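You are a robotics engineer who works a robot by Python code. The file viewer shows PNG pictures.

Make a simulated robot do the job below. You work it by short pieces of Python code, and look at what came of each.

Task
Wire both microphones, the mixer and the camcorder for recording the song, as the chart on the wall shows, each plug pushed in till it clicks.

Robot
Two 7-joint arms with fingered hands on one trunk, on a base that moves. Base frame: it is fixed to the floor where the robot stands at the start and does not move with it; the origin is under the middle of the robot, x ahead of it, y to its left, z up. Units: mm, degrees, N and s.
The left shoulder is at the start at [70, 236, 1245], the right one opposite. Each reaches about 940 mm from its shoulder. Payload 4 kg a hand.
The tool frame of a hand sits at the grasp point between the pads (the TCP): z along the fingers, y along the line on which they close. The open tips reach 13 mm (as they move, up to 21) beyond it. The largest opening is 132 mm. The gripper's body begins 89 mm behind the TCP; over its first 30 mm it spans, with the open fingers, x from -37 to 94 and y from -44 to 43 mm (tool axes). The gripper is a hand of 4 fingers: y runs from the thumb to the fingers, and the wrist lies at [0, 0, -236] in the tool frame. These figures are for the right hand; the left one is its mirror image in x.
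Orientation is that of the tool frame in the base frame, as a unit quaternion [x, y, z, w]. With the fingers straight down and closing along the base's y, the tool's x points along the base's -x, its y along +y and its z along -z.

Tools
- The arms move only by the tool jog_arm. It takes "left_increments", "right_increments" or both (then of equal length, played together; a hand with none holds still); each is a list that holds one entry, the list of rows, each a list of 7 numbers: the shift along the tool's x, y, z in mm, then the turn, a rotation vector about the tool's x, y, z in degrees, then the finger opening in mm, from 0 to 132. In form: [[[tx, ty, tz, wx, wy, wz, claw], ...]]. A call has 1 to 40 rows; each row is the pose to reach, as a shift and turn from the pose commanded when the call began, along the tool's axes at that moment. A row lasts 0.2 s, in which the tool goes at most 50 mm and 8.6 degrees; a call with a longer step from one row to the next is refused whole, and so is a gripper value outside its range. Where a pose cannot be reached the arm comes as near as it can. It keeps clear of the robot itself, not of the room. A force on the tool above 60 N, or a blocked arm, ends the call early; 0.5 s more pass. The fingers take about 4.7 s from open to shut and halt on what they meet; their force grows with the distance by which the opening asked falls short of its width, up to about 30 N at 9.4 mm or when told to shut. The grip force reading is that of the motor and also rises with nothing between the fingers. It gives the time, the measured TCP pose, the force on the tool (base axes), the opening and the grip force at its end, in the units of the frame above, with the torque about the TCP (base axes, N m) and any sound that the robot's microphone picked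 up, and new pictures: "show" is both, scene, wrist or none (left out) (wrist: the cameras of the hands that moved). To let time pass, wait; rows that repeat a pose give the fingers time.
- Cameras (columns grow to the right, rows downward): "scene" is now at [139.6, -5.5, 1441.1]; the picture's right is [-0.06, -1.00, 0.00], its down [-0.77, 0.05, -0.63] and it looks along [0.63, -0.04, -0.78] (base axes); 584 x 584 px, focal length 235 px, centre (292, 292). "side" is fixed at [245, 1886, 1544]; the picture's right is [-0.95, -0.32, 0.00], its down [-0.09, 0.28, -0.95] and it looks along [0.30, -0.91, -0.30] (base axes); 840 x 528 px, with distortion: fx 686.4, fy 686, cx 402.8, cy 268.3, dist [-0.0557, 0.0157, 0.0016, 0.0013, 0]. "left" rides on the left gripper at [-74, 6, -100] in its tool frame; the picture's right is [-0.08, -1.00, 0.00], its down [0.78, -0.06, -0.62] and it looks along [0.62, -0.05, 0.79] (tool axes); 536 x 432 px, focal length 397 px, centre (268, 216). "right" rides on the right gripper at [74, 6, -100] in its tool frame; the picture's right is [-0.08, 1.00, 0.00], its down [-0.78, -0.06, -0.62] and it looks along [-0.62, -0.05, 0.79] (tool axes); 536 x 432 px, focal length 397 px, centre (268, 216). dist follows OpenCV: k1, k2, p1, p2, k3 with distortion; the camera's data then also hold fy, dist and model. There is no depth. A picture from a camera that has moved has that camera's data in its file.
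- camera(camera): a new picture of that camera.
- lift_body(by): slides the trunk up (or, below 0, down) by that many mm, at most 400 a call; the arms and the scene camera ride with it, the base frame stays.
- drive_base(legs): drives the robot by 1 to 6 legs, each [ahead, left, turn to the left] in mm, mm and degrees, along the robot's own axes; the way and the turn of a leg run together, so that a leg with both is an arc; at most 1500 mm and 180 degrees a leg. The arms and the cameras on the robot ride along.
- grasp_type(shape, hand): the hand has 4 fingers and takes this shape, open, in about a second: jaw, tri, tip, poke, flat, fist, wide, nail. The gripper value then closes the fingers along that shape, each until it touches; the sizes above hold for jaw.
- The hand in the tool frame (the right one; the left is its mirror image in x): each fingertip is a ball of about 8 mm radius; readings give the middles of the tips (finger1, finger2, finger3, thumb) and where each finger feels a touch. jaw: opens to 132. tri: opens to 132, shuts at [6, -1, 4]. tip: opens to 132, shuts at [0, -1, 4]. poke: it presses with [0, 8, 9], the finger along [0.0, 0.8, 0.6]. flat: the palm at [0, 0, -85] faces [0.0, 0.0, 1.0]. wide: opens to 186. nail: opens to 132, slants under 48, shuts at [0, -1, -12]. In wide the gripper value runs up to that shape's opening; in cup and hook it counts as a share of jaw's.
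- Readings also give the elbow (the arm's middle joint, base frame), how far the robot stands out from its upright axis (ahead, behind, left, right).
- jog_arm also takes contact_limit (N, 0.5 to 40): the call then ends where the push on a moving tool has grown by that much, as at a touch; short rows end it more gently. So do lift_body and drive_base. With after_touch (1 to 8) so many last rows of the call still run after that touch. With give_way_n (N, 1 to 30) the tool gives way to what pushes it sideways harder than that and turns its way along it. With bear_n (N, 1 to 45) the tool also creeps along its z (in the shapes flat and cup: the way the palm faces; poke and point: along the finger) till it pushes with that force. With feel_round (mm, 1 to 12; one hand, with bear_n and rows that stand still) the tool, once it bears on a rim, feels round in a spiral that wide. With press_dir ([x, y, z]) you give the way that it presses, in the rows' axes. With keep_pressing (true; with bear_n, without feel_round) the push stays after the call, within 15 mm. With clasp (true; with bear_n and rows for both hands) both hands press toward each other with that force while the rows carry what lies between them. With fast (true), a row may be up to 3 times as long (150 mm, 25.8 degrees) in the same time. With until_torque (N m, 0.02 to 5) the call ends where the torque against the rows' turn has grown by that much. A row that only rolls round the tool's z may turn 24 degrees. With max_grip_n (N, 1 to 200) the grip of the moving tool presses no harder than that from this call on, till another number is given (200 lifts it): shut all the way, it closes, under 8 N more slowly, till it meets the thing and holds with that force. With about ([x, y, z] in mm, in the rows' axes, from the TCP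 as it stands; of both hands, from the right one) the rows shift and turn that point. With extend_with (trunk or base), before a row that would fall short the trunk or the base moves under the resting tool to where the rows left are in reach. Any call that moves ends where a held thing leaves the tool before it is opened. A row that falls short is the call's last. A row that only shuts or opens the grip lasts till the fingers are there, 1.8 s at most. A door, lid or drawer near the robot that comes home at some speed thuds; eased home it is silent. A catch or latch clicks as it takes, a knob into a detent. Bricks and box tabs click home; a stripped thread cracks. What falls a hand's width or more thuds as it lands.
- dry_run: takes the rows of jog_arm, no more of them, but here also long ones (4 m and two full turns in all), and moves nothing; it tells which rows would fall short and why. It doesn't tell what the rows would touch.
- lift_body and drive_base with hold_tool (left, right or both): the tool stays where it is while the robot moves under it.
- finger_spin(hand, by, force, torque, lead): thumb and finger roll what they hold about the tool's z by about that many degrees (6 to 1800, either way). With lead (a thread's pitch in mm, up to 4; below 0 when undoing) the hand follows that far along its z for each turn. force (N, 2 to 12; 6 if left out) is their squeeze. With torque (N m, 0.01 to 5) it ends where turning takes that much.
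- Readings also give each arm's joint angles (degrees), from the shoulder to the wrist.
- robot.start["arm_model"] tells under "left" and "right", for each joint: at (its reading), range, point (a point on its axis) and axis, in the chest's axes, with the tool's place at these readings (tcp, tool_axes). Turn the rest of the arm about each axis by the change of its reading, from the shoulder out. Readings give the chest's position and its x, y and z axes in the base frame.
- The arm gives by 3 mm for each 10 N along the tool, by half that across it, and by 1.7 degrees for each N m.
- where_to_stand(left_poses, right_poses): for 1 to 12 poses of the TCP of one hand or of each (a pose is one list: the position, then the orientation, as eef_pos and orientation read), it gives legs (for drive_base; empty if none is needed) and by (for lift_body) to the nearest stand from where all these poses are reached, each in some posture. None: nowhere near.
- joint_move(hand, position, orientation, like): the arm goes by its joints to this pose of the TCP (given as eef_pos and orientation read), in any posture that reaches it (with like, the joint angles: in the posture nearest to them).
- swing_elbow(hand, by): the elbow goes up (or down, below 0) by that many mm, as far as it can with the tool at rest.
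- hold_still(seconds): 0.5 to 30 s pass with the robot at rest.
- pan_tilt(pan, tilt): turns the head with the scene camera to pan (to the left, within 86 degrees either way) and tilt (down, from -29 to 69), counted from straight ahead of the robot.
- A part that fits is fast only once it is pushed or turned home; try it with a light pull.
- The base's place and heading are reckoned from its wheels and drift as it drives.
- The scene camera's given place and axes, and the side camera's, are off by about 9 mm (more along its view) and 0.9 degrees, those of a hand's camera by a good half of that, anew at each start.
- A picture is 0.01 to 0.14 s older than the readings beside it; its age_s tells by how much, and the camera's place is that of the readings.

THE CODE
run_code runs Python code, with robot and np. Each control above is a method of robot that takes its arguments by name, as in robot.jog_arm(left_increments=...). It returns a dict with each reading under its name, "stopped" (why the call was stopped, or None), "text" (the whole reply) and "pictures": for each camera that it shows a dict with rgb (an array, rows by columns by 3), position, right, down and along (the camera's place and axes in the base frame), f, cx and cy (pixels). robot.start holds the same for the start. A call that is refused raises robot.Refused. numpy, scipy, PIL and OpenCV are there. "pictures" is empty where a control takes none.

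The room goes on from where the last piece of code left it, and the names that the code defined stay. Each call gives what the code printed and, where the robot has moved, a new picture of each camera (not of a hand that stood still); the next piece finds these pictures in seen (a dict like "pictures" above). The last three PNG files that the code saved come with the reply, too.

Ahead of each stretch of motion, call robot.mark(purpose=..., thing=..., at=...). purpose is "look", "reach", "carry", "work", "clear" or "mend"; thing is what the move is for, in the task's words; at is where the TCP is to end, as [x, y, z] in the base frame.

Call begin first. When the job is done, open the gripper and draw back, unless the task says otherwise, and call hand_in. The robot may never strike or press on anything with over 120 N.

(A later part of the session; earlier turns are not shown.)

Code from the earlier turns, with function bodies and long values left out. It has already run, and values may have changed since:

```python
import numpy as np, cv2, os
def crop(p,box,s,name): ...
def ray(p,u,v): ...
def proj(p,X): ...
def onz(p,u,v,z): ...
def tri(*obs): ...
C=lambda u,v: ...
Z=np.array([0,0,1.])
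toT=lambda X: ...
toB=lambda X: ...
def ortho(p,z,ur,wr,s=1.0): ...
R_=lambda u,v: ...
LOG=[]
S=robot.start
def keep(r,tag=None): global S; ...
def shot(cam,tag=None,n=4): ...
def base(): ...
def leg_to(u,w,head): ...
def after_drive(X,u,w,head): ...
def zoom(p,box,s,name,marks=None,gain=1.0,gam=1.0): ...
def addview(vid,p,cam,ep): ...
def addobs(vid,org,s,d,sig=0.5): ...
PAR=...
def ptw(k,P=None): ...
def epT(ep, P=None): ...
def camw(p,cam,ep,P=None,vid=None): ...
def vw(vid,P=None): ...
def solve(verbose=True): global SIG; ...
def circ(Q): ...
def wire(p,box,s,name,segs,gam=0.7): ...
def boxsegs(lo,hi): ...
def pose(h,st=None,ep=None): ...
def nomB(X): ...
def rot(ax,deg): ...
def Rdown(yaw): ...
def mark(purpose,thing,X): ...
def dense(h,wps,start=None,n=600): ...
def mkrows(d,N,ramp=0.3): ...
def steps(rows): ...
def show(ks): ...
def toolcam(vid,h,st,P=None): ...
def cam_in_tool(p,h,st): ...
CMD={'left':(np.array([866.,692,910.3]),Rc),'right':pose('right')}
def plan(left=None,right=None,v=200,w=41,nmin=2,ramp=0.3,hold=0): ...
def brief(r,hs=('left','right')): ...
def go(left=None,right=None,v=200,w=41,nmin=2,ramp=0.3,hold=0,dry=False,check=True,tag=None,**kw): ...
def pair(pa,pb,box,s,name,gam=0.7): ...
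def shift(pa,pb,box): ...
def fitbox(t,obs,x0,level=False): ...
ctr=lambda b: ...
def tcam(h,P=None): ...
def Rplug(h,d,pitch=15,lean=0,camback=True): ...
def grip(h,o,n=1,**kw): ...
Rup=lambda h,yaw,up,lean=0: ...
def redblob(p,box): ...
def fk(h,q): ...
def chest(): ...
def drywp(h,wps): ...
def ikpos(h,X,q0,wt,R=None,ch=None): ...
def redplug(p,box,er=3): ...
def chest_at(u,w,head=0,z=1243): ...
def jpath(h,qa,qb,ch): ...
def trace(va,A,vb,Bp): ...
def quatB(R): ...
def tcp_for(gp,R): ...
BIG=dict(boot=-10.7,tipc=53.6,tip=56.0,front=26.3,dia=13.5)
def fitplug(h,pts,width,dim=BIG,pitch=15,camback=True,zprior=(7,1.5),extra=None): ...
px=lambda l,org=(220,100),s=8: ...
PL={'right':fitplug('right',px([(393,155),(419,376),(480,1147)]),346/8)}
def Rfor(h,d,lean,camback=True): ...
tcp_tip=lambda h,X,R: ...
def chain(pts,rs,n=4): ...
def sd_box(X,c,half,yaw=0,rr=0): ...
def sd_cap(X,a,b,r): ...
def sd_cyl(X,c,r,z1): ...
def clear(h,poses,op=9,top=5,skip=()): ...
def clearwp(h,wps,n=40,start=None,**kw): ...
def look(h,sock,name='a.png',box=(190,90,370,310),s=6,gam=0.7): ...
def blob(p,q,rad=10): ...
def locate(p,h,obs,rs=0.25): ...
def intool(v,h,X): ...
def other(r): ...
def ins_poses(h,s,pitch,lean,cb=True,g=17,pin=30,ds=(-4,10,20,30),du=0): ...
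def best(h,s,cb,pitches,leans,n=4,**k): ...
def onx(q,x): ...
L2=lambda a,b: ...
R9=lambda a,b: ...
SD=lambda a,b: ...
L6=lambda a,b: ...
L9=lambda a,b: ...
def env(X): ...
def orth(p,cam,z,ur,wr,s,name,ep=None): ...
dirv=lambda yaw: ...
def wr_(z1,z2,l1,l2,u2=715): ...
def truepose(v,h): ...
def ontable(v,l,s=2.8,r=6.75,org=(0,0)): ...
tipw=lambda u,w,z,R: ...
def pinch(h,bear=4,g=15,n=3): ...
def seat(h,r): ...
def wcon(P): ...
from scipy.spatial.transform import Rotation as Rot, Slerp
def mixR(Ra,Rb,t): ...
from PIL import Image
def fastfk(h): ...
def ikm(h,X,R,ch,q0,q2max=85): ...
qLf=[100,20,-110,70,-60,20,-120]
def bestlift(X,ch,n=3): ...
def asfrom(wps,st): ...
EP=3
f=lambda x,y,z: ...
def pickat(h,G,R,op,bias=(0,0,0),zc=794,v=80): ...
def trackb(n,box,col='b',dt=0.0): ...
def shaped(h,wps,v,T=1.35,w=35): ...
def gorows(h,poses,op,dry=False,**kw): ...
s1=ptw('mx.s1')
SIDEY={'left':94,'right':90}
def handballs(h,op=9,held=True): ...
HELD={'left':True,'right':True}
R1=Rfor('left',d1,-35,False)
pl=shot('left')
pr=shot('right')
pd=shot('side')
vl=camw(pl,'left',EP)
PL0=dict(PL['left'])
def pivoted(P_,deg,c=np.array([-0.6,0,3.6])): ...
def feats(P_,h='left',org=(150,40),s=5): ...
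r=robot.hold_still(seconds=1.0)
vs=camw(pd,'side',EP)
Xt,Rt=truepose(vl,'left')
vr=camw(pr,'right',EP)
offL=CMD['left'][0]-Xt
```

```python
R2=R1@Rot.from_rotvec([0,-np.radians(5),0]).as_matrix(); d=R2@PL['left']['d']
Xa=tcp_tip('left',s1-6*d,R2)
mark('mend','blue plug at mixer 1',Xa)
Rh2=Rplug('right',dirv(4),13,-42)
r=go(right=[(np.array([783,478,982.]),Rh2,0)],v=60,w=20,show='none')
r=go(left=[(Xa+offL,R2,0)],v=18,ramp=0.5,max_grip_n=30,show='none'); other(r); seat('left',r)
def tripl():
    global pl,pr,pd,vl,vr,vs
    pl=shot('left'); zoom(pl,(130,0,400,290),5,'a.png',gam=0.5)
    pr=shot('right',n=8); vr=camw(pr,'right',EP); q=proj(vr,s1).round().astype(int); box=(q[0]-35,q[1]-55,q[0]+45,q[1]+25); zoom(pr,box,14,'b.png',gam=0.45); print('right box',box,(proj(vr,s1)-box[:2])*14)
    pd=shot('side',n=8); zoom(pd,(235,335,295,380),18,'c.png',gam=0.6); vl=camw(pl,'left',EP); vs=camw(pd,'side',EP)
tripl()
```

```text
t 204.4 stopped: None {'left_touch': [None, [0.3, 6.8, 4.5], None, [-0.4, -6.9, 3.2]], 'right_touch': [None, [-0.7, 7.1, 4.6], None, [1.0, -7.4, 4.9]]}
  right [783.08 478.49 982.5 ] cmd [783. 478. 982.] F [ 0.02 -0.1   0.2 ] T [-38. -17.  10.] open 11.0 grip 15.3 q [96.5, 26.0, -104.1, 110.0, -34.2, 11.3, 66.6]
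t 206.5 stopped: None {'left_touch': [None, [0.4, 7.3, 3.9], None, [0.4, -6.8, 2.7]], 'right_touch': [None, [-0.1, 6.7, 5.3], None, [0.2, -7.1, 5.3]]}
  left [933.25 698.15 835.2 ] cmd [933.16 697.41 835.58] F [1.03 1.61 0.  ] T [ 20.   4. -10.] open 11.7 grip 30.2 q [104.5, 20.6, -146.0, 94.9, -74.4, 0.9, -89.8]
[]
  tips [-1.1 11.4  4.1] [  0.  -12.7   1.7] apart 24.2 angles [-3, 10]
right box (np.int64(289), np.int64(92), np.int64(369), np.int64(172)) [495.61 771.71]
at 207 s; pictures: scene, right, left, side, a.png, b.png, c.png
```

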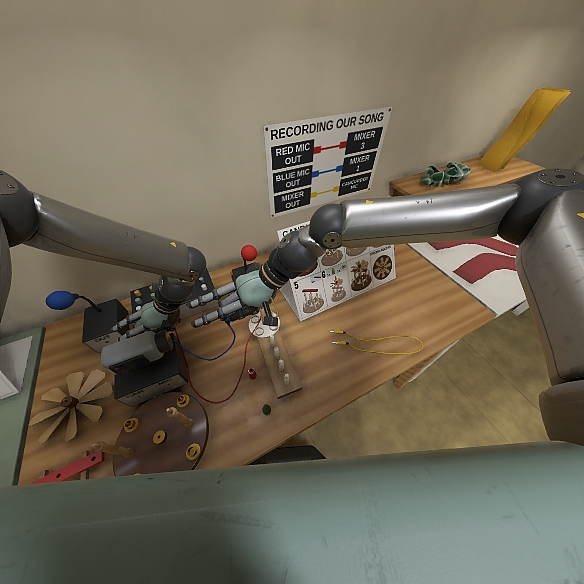

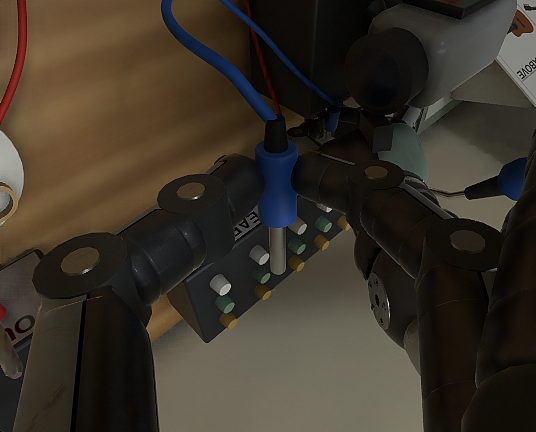

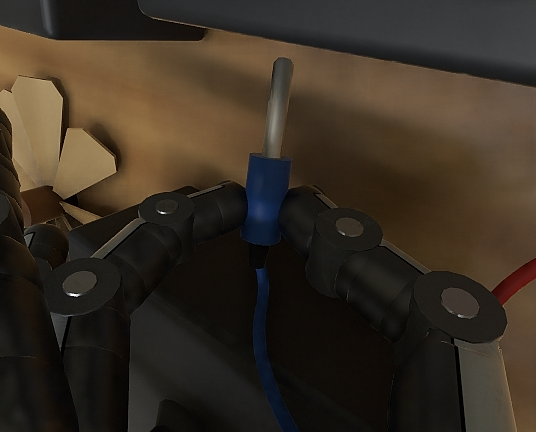

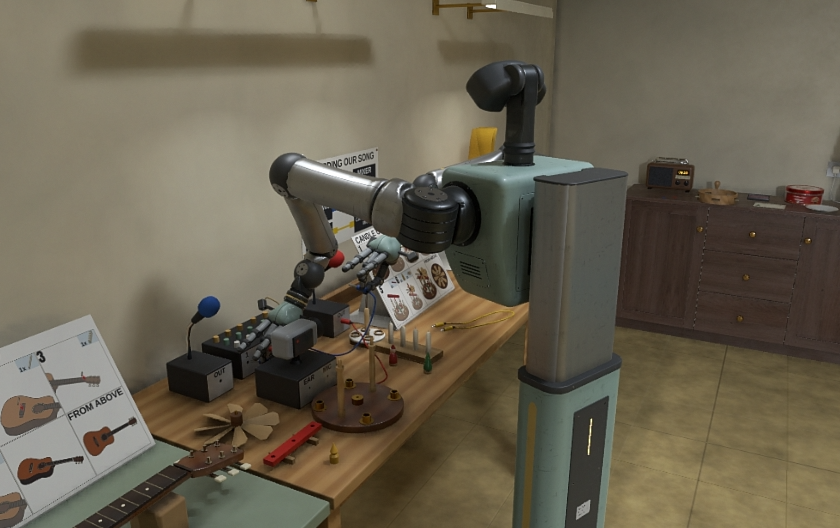

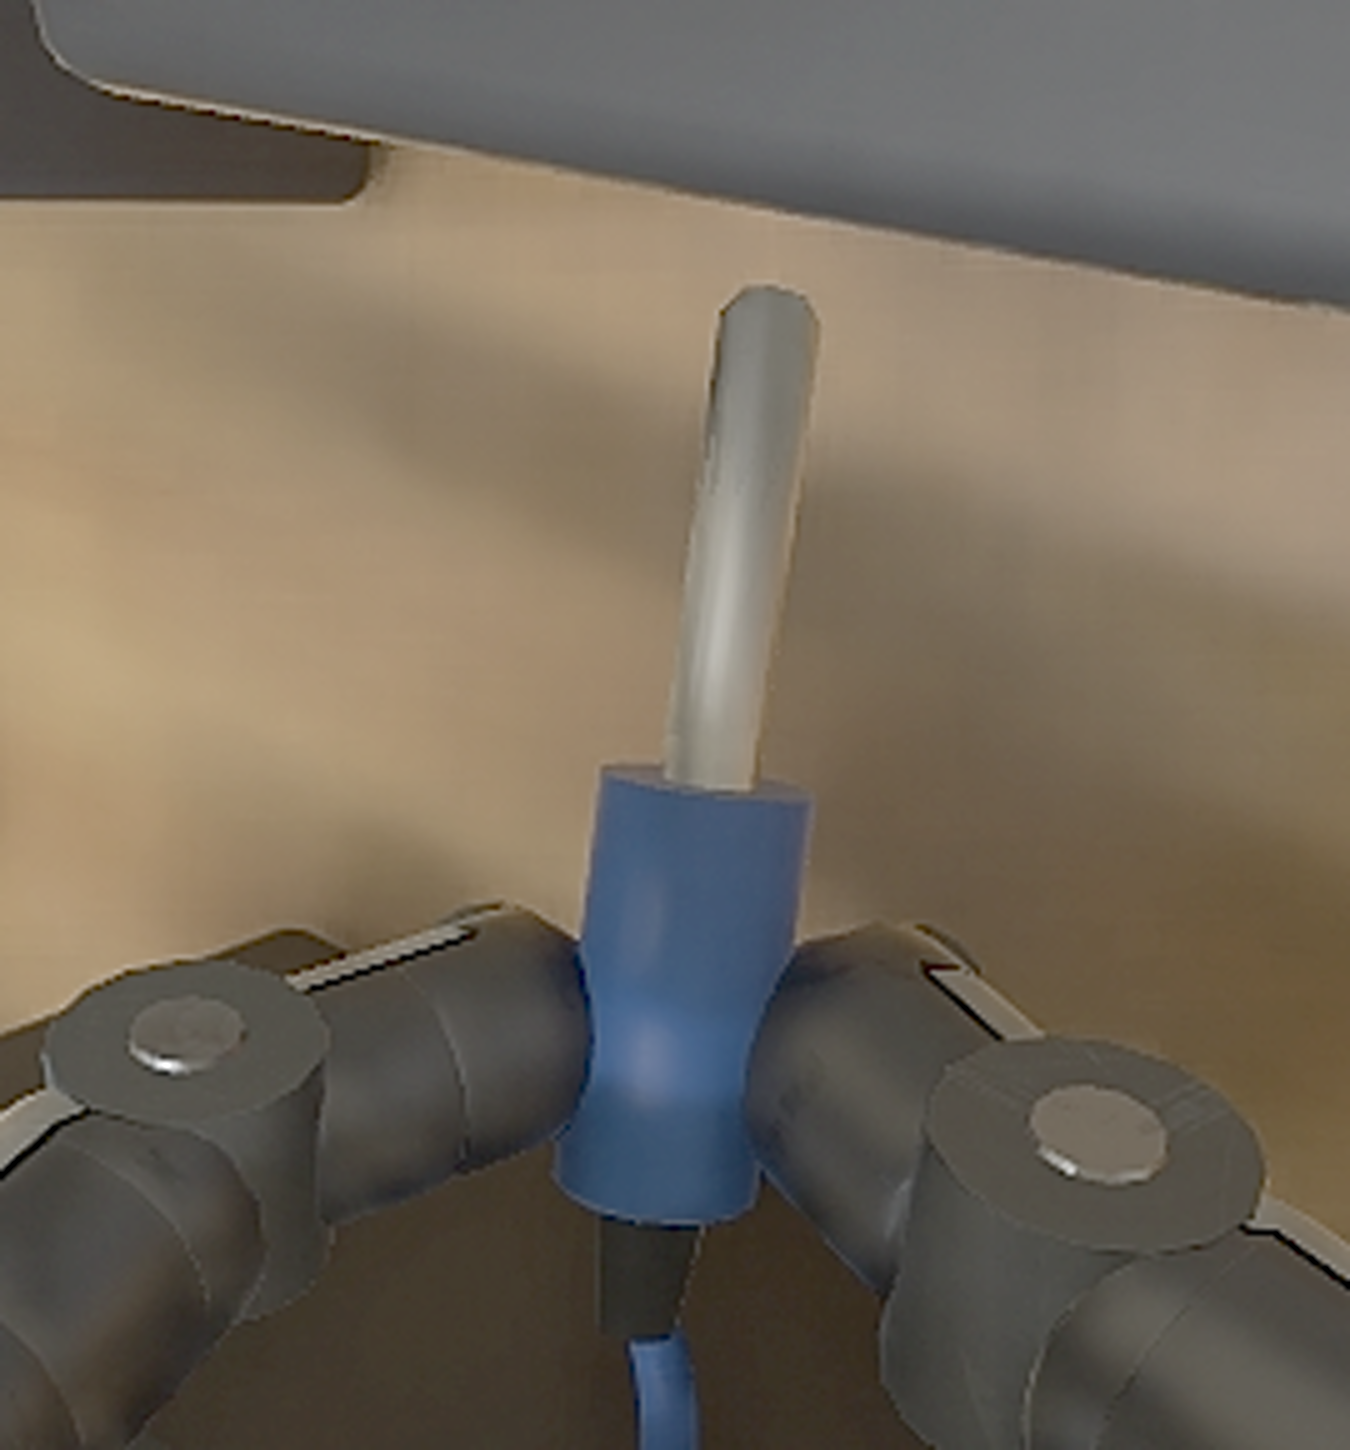

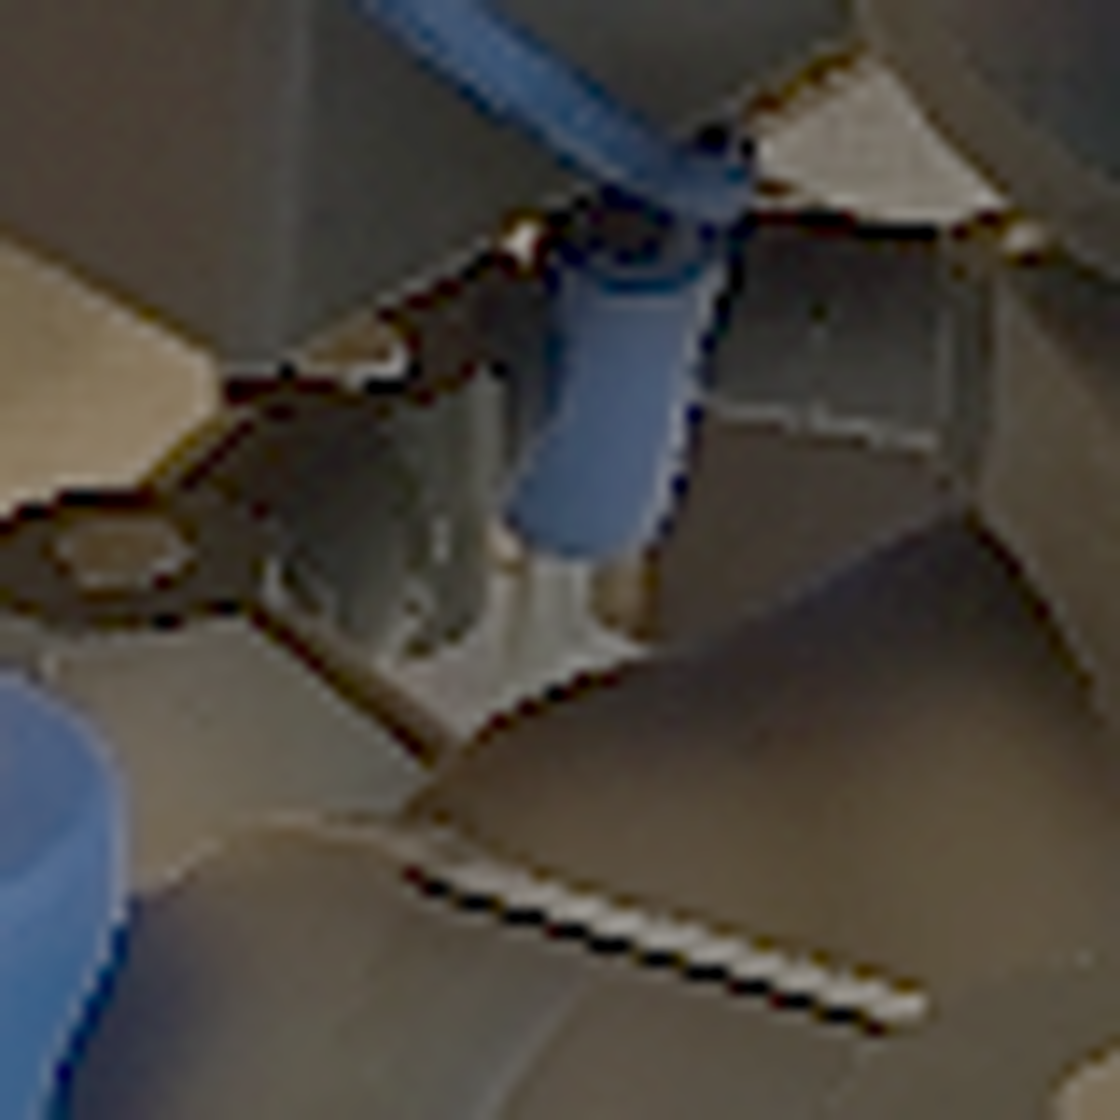

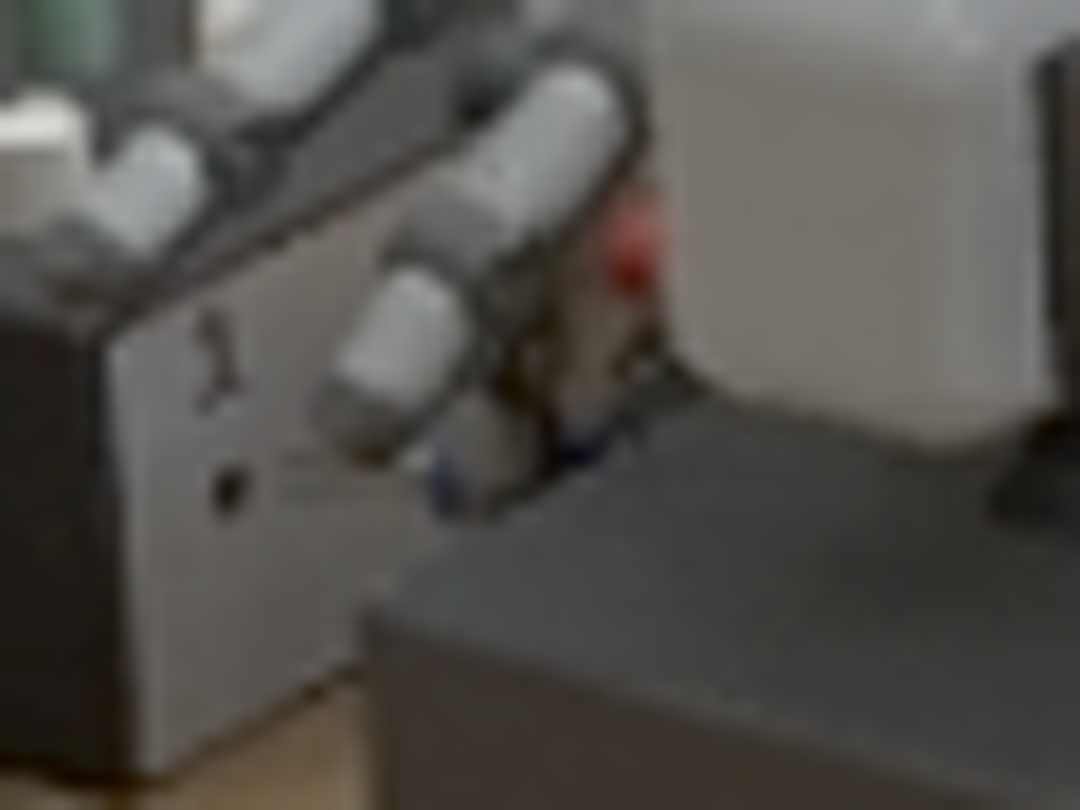

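```python
from scipy.optimize import least_squares
base_side=[e[2] for e in LOG if e[1]=='side']
print(len(base_side))
b0=base_side[-4]['rgb'].astype(float); cur=pd['rgb'].astype(float)
def up(a,s): 
    import cv2; return cv2.resize(a,None,fx=s,fy=s,interpolation=cv2.INTER_CUBIC)
pdn=shot('side',n=24); cur=pdn['rgb'].astype(float)
c_=cur[350:372,242:268]; c_=np.clip((c_-25)*4.0,0,255)
Image.fromarray(np.clip(up(c_,40),0,255).astype(np.uint8)).save('c.png')
zoom(pl,(235,140,305,175),20,'b.png',gam=0.6)
zoom(pl,(20,0,240,70),7,'a.png',gam=0.5)
Xt,Rt=truepose(vl,'left'); print(Xt,CMD['left'][0])
print('hole',(proj(vs,s1)-[242,350])*40)
for dg in(12,16,20): 
    P_=pivoted(PL0,dg); print(dg,Xt+Rt@P_['tip']-s1,(proj(vs,Xt+Rt@P_['tip'])-proj(vs,s1))*40,(proj(vs,Xt+Rt@P_['front'])-proj(vs,s1))*40)
for k in['bm.FRt','bm.FRb','mx.FLt','mx.s1']: print(k,((proj(vl,ptw(k))-[20,0])*7).round(0))
```

```text
34
[934.65 697.69 835.72] [933.16 697.41 835.58]
hole [193.4  535.35]
12 [-3.64 -5.19  8.5 ] [  90.84 -145.59] [ 487.95 -110.87]
16 [-4.16 -3.33  5.85] [ 81.03 -93.46] [484.3  -91.54]
20 [-4.91 -1.51  3.23] [ 74.35 -41.22] [481.81 -72.17]
bm.FRt [258. 322.]
bm.FRb [1311.  316.]
mx.FLt [837. 168.]
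mx.s1 [1861.  270.]
at 207 s; pictures: c.png, b.png, a.png
```

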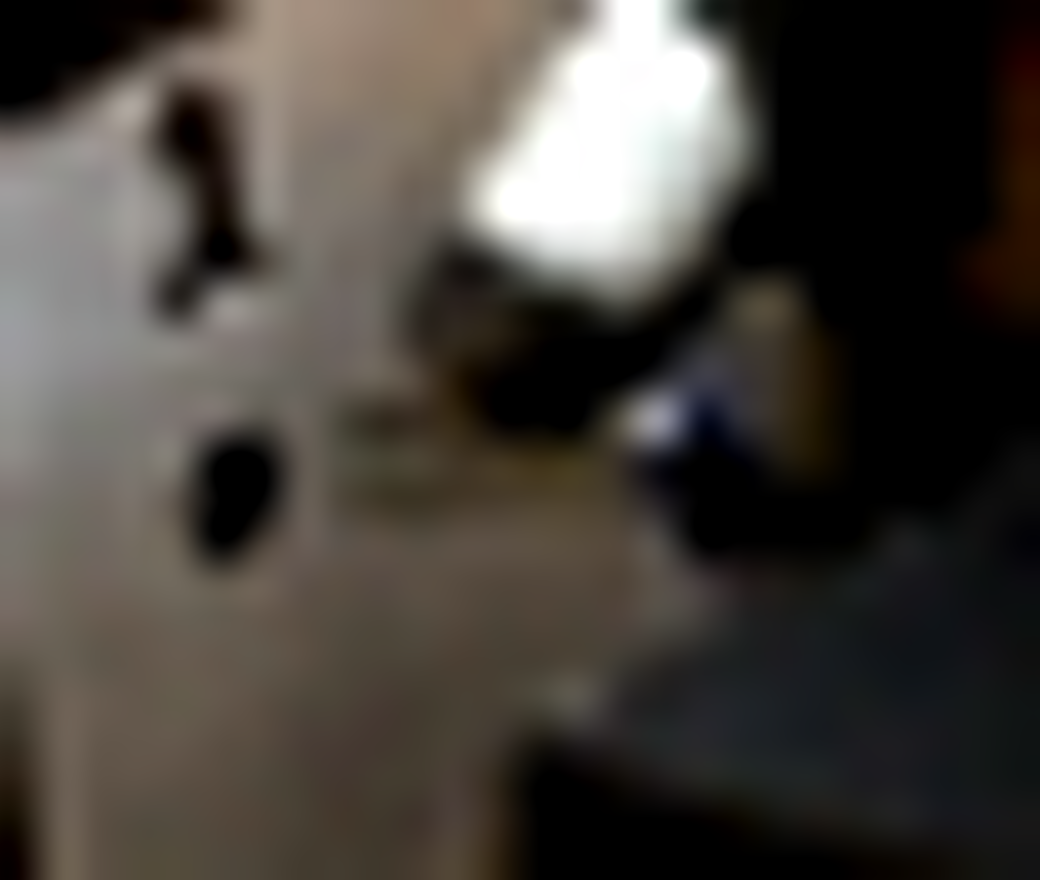

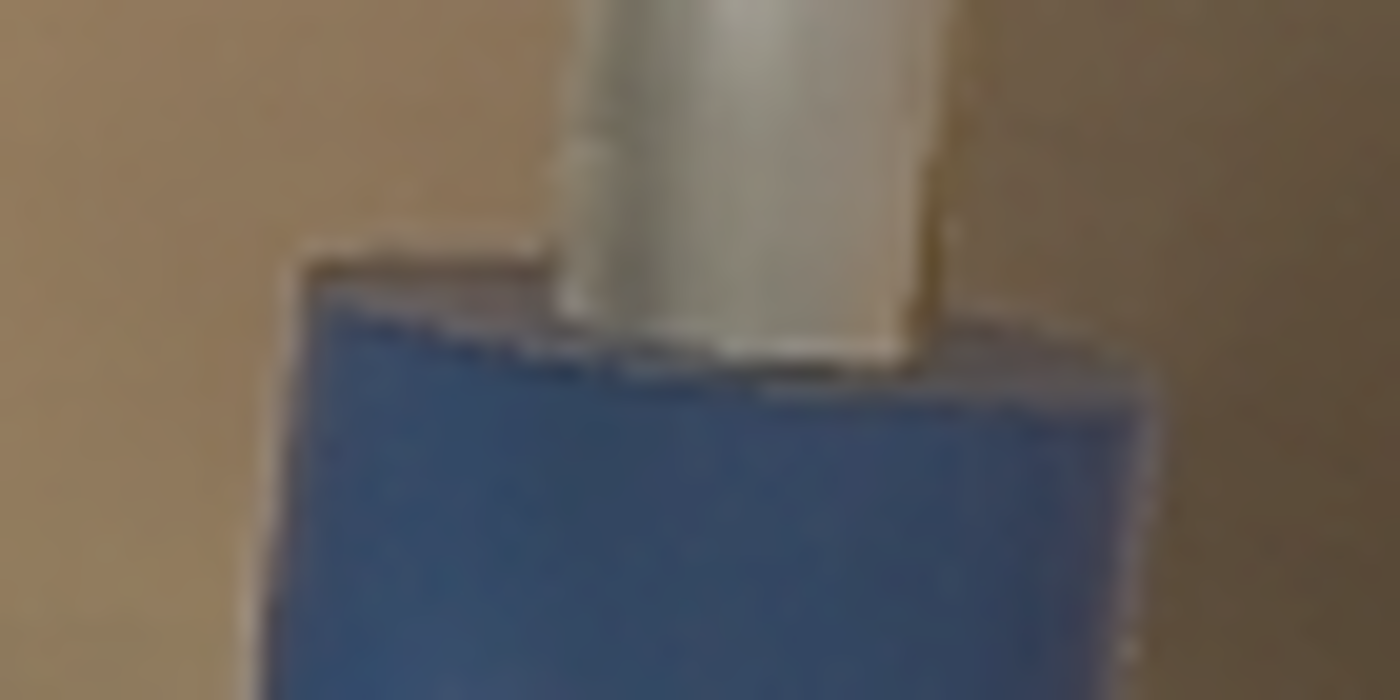

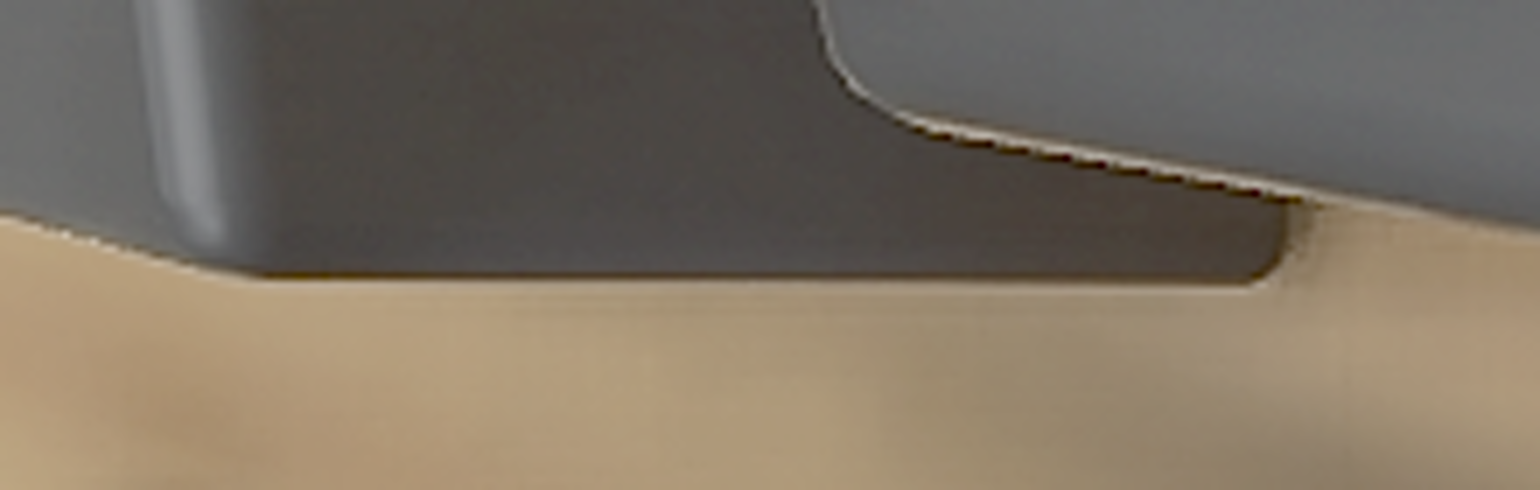

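```python
zoom(pr,(170,170,370,350),7,'a.png',gam=0.55)
for k in['kw2','kw3','kw4','kw5','ko1','ko2','ko3','ko4','ko5','mx.BRt']: print(k,((proj(vr,ptw(k))-[170,170])*7).round(0),ptw(k))
P_=pivoted(PL0,16)
print([((proj(vr,Xt+Rt@P_[k])-[289,92])*14).round() for k in('rear','front')],((proj(vr,ptw('cc2.BRt'))-[289,92])*14),((proj(vr,ptw('mx.FLb'))-[289,92])*14))
```

```text
kw2 [1114.  251.] [1015.86  664.44  868.65]
kw3 [921. 404.] [1015.6   619.68  869.07]
kw4 [648. 616.] [1016.66  564.2   868.37]
kw5 [378. 828.] [1016.1   514.34  869.  ]
ko1 [1248.  388.] [1085.17  709.17  869.41]
ko2 [1083.  527.] [1085.87  664.    869.21]
ko3 [903. 673.] [1085.98  618.96  868.36]
ko4 [666. 874.] [1086.36  563.86  868.7 ]
ko5 [ 429. 1074.] [1086.05  513.97  868.89]
mx.BRt [ 249. 1212.] [1114.47  485.54  854.01]
[array([616., 275.]), array([571., 527.])] [245.34 376.81] [357.04 459.36]
at 207 s; pictures: a.png
```

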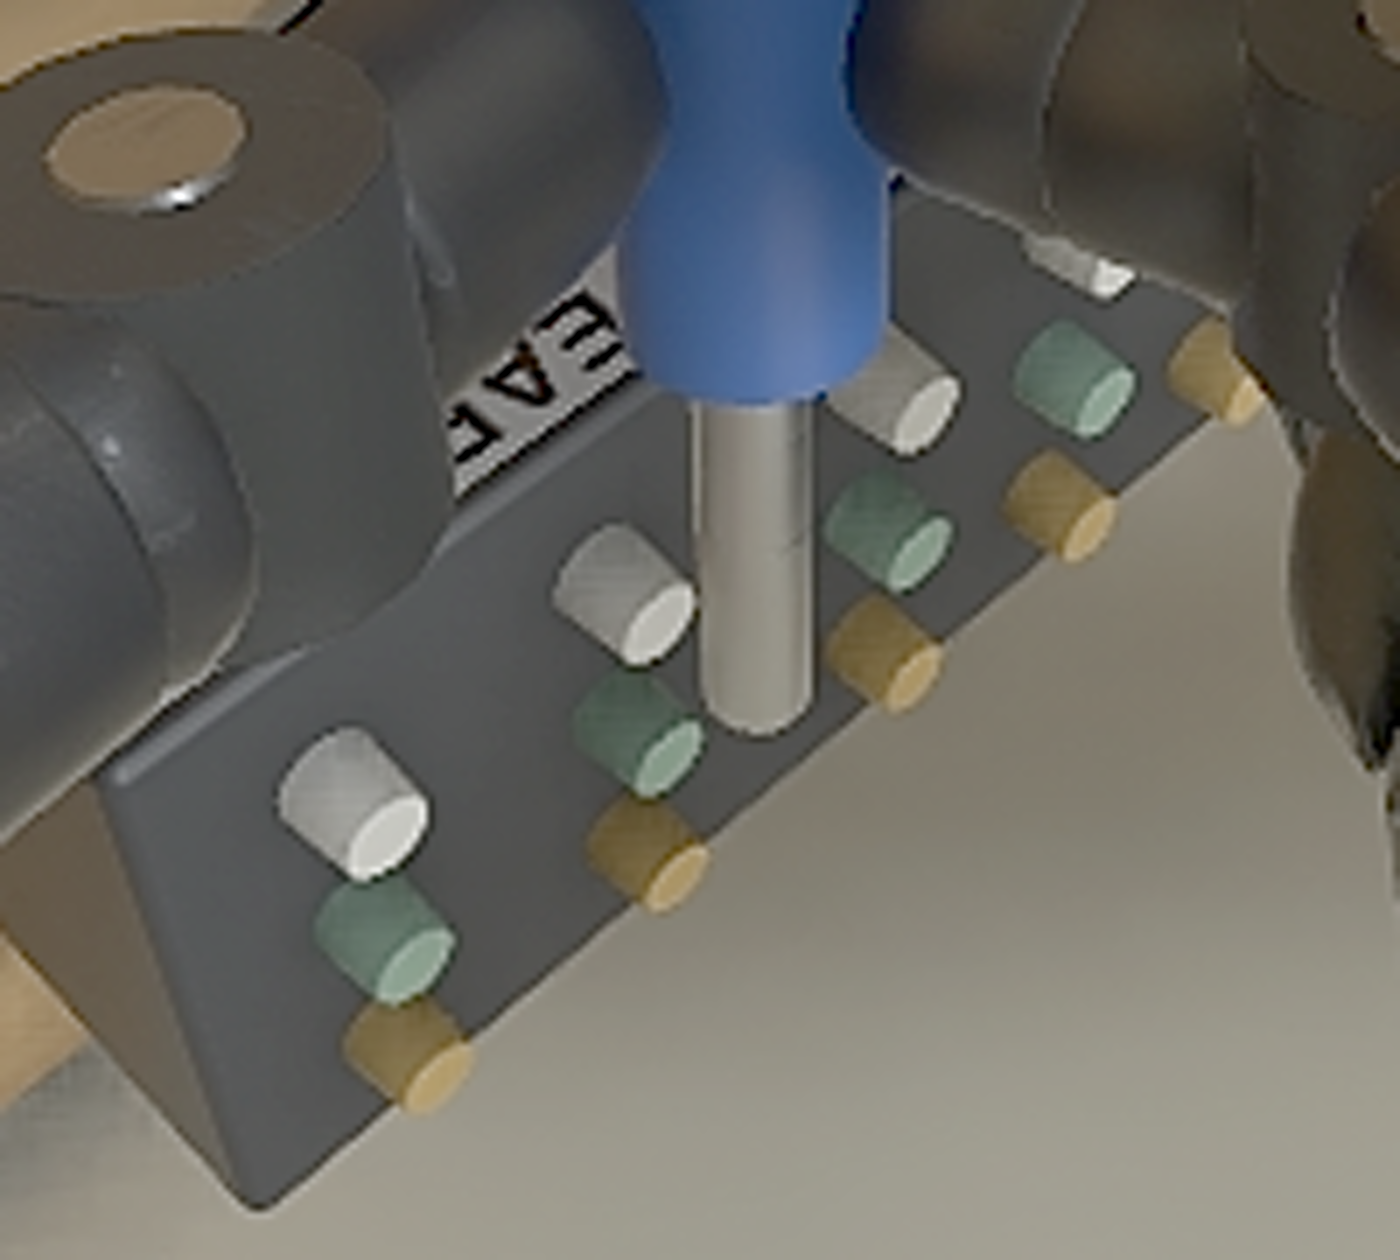

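```python
def mvcam(v,x,c):
    Q=Rot.from_rotvec(np.radians(x[3:6])).as_matrix(); o=dict(v)
    o['position']=c+Q@(np.array(v['position'])-c)+x[:3]
    for k in('right','down','along'): o[k]=Q@np.array(v[k])
    return o,Q
def rayd(v,q):
    X=onz(v,q[0],q[1],0.); d=X-v['position']; return d/np.linalg.norm(d)
def linedist(v,q,A,e):
    d=rayd(v,q); n=np.cross(d,e); n/=np.linalg.norm(n); return abs(np.dot(A-v['position'],n))
eu=dirv(PAR['mx'][2]); ew=np.cross(Z,eu); bu=dirv(PAR['bm'][2]); bw=np.cross(Z,bu)
print(PAR['W:bm'],PAR['bm'],ptw('bm.FRt'))
def plugof(y):
    d=np.array([-np.cos(np.radians(y[3])),np.sin(np.radians(y[4])),np.sin(np.radians(y[3]))]); d/=np.linalg.norm(d)
    rear=np.array([0,y[1],y[2]])-y[0]*d
    return {'rear':rear,'d':d,'tip':rear+56*d,'front':rear+26.3*d,'dim':BIG}
def jointfit(useR=1,useS=1):
    def res(x):
        v,Q=mvcam(vl,x[:6],Xt); v2,_=mvcam(vr,x[6:12],np.array(vr['position'])); P_=plugof(x[12:17]); rho=3+x[17]; c=tcam('left')
        W=lambda p: Xt+x[:3]+Q@Rt@p
        o=[x[:3]/2.5,x[3:6]/0.3,x[6:9]/2.5,x[9:12]/0.3,[(x[14]-3.4)/0.7,x[17]/0.4],x[18:21]/[1,1,0.3],[x[21]/0.7]]
        C=s1+(25-rho)*ew+(34-rho)*Z+(rho+0.5)*eu
        o.append([(linedist(v,q,C,eu)-rho)/0.15 for q in px([(818,5)],(20,0),7)])
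        o.append([(np.linalg.norm(np.cross(C-v['position'],rayd(v,q)))-rho)/0.2 for q in px([(822,40),(850,85),(880,108)],(20,0),7)])
        o.append([(linedist(v,q,C,ew)-rho)/0.3 for q in list(px([(1000,135),(1300,190)],(20,0),7))+list(px([(1345,304)],(130,0),5))])
        Cb=ptw('bm.FRt')+x[18:21]+(rho-0.7)*bw+(rho+0.3)*bu-rho*Z
        o.append([(linedist(v,q,Cb,Z)-rho)/0.2 for q in px([(300,279),(1200,282)],(20,0),7)])
        o.append([(linedist(v,q,Cb,bw)-rho)/0.2 for q in px([(20,217),(150,255)],(20,0),7)])
        o.append([(linedist(v,q,Cb-(72-2*rho)*Z,bu)-rho)/0.3 for q in px([(1287,225)],(20,0),7)])
        o.append((proj(c,P_['front'])-px([(726,326)],(235,140),20)[0])/0.3)
        o.append((proj(c,P_['rear']+53.3*P_['d'])-px([(768,322)],(130,0),5)[0])/[0.3,1.5])
        o.append((proj(c,P_['rear']+0.8*P_['d'])-px([(657,1182)],(130,0),5)[0])/[0.4,1.0])
        l=P_['front']-c['position']; o.append([(np.degrees(np.arcsin(-np.dot(l,P_['d'])/np.linalg.norm(l)))-9.0)/1.0])
        for (i,j),q in {(2,0):(929,414),(3,0):(660,623),(4,0):(388,836),(1,2):(1088,529),(2,2):(914,677),(3,2):(678,877),(4,2):(439,1077),(1,1):(1105,401),(2,1):(921,553),(3,1):(670,758),(4,1):(416,965)}.items():
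            K=s1-[0,45,90,145,195][i]*ew+(30+35*j)*eu+(50+x[21])*Z; o.append((proj(v2,K)-px([q],(170,170),7)[0])/0.4)
        o.append(useR*(proj(v2,W(P_['rear']))-px([(645,245)],(289,92),14)[0])/1.0); o.append(useR*(proj(v2,W(P_['front']))-px([(590,505)],(289,92),14)[0])/0.8)
        o.append(useS*(proj(vs,W(P_['tip']))-proj(vs,s1)-np.array([95,-29])/40)/[0.6,0.3]); o.append(useS*(proj(vs,W(P_['front']))-proj(vs,s1)-np.array([465,-39])/40)/[0.8,0.6])
        return np.concatenate([np.ravel(a) for a in o])
    x0=np.zeros(22); x0[12:17]=[8,0.5,3.4,21,-1.5]; s=least_squares(res,x0); x=s.x
    f=lambda x: Xt+x[:3]+mvcam(vl,x[:6],Xt)[1]@Rt@plugof(x[12:17])['tip']-s1
    J=np.array([(f(x+1e-3*e)-f(x))/1e-3 for e in np.eye(22)]).T; C=J@np.linalg.inv(s.jac.T@s.jac)@J.T
    print('tip-hole',f(x),'+-',np.sqrt(np.diag(C)),'dL',x[:6],'plug',x[12:17],'cost',round(2*s.cost,1),x[17:]); return x,f(x)
jointfit(0,0); jointfit(0,1); jointfit(1,0); xj,e=jointfit(1,1)
```

```text
[88.33] [974.82 818.28  -0.13] [974.72 774.12 854.01]
tip-hole [-5.31 -4.52  4.56] +- [0.34 1.54 1.49] dL [-1.56 -0.38 -1.57  0.01  0.09  0.02] plug [ 7.77  0.88  2.57 20.75 -2.7 ] cost 16.4 [ 0.04 -0.28 -0.19 -0.    0.08]
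tip-hole [-5.55 -2.43  2.56] +- [0.28 0.57 0.51] dL [-1.64  1.41 -3.16 -0.    0.04  0.05] plug [ 7.89  0.87  2.78 21.19 -2.74] cost 19.2 [ 0.09 -0.13  0.04 -0.02  0.08]
tip-hole [-5.38 -3.7   3.99] +- [0.3  0.92 0.94] dL [-1.64  0.5  -2.19 -0.02  0.1  -0.01] plug [ 7.77  0.9   2.56 20.69 -2.71] cost 19.7 [-0.02 -0.18 -0.01 -0.01 -0.39]
tip-hole [-5.51 -2.5   2.74] +- [0.28 0.52 0.49] dL [-1.65  1.42 -3.04 -0.02  0.07  0.02] plug [ 7.8   0.89  2.6  21.25 -2.75] cost 22.8 [ 0.04 -0.1   0.09 -0.02 -0.6 ]
at 207 s; pictures: none, as the robot has not moved
```

```python
PL['left']=plugof(xj[12:17]); d=Rt@PL['left']['d']; print(d)
C0=CMD['left'][0].copy()
A_=C0-e-3*d; B_=C0-e+5.0*d
mark('work','blue plug into mixer 1',B_+[26,4,-8])
r=go(left=[(A_,R2,0),(B_,R2,0)],v=8,contact_limit=4,show='none'); other(r)
tripl()
```

```text
[ 0.98  0.1  -0.17]
t 208.9 stopped: None {'left_touch': [None, [-0.1, 6.9, 3.3], None, [-0.3, -5.9, 2.6]], 'right_touch': [None, [0.0, 6.2, 5.9], None, [-0.5, -7.5, 5.2]]}
  left [943.52 701.05 831.5 ] cmd [943.57 700.42 831.97] F [-0.05  0.3   0.  ] T [16. 23. 30.] open 11.8 grip 30.0 q [103.9, 20.7, -146.6, 92.6, -73.7, 1.0, -91.6]
[]
right box (np.int64(289), np.int64(92), np.int64(369), np.int64(172)) [495.62 771.41]
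at 209 s; pictures: scene, left, side, a.png, b.png, c.png
```

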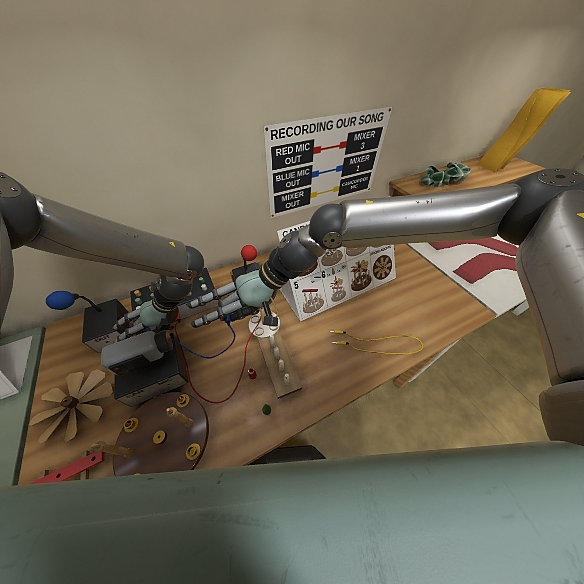

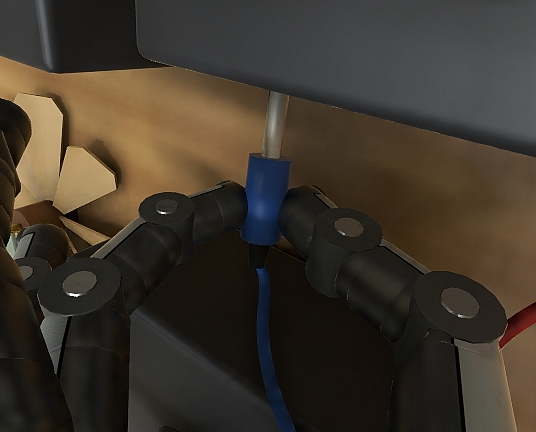

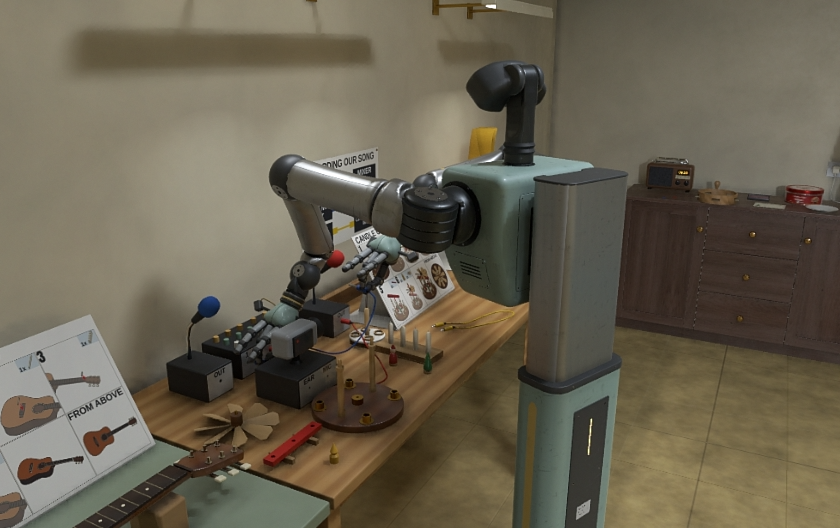

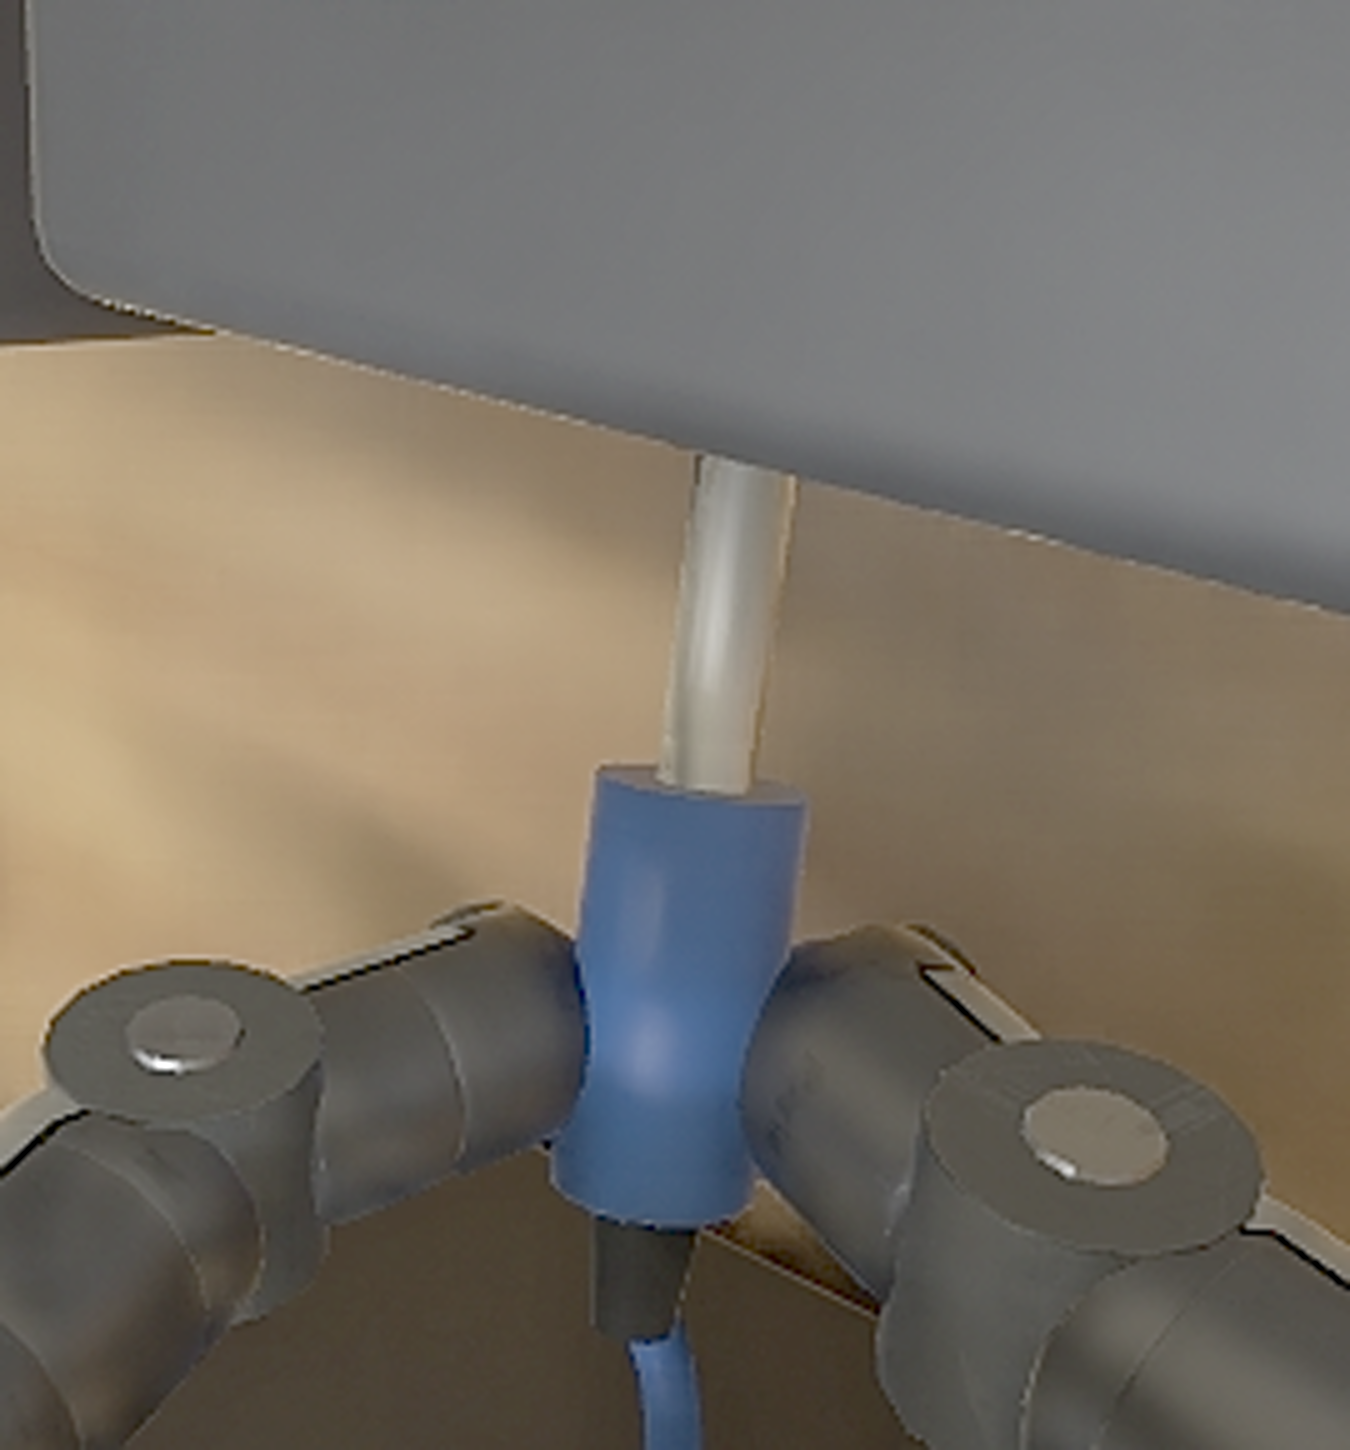

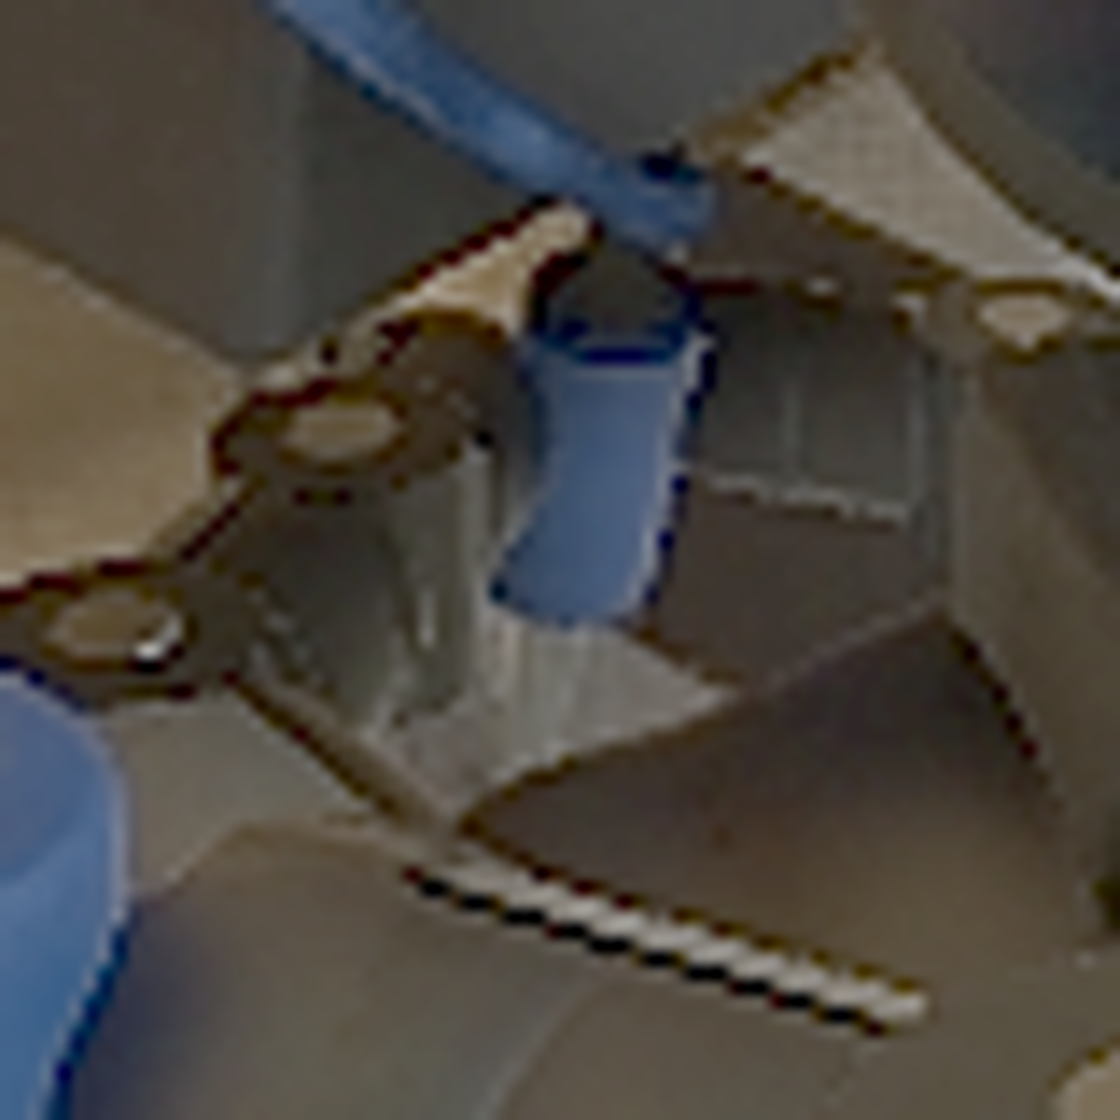

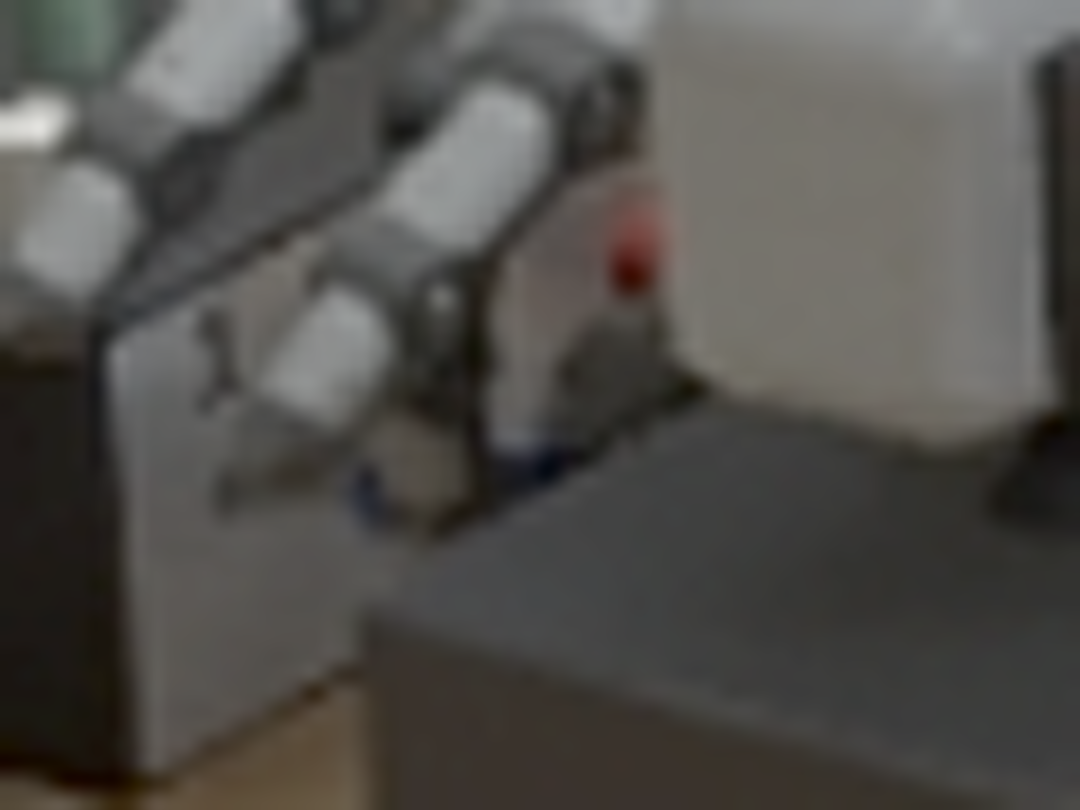

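```python
C0=CMD['left'][0].copy()
r=go(left=[(C0+[3.5,4.6,-7.5],R2,0),(C0+[7,4.6,-7.7],R2,0)],v=10,contact_limit=6,show='none'); other(r)
tripl()
```

```text
t 211.0 stopped: None {'left_touch': [None, [-0.9, 7.3, 3.8], None, [-0.3, -5.9, 3.0]], 'right_touch': [None, [0.8, 6.9, 5.1], None, [0.2, -6.8, 5.1]]}
  left [949.89 704.83 823.9 ] cmd [950.57 705.02 824.27] F [-2.53 -1.78  2.2 ] T [ 37. -95. -50.] open 12.0 grip 30.1 q [102.9, 20.8, -147.1, 90.9, -72.8, 0.6, -92.7]
[]
right box (np.int64(289), np.int64(92), np.int64(369), np.int64(172)) [495.03 772.45]
at 211 s; pictures: scene, left, side, a.png, b.png, c.png
```

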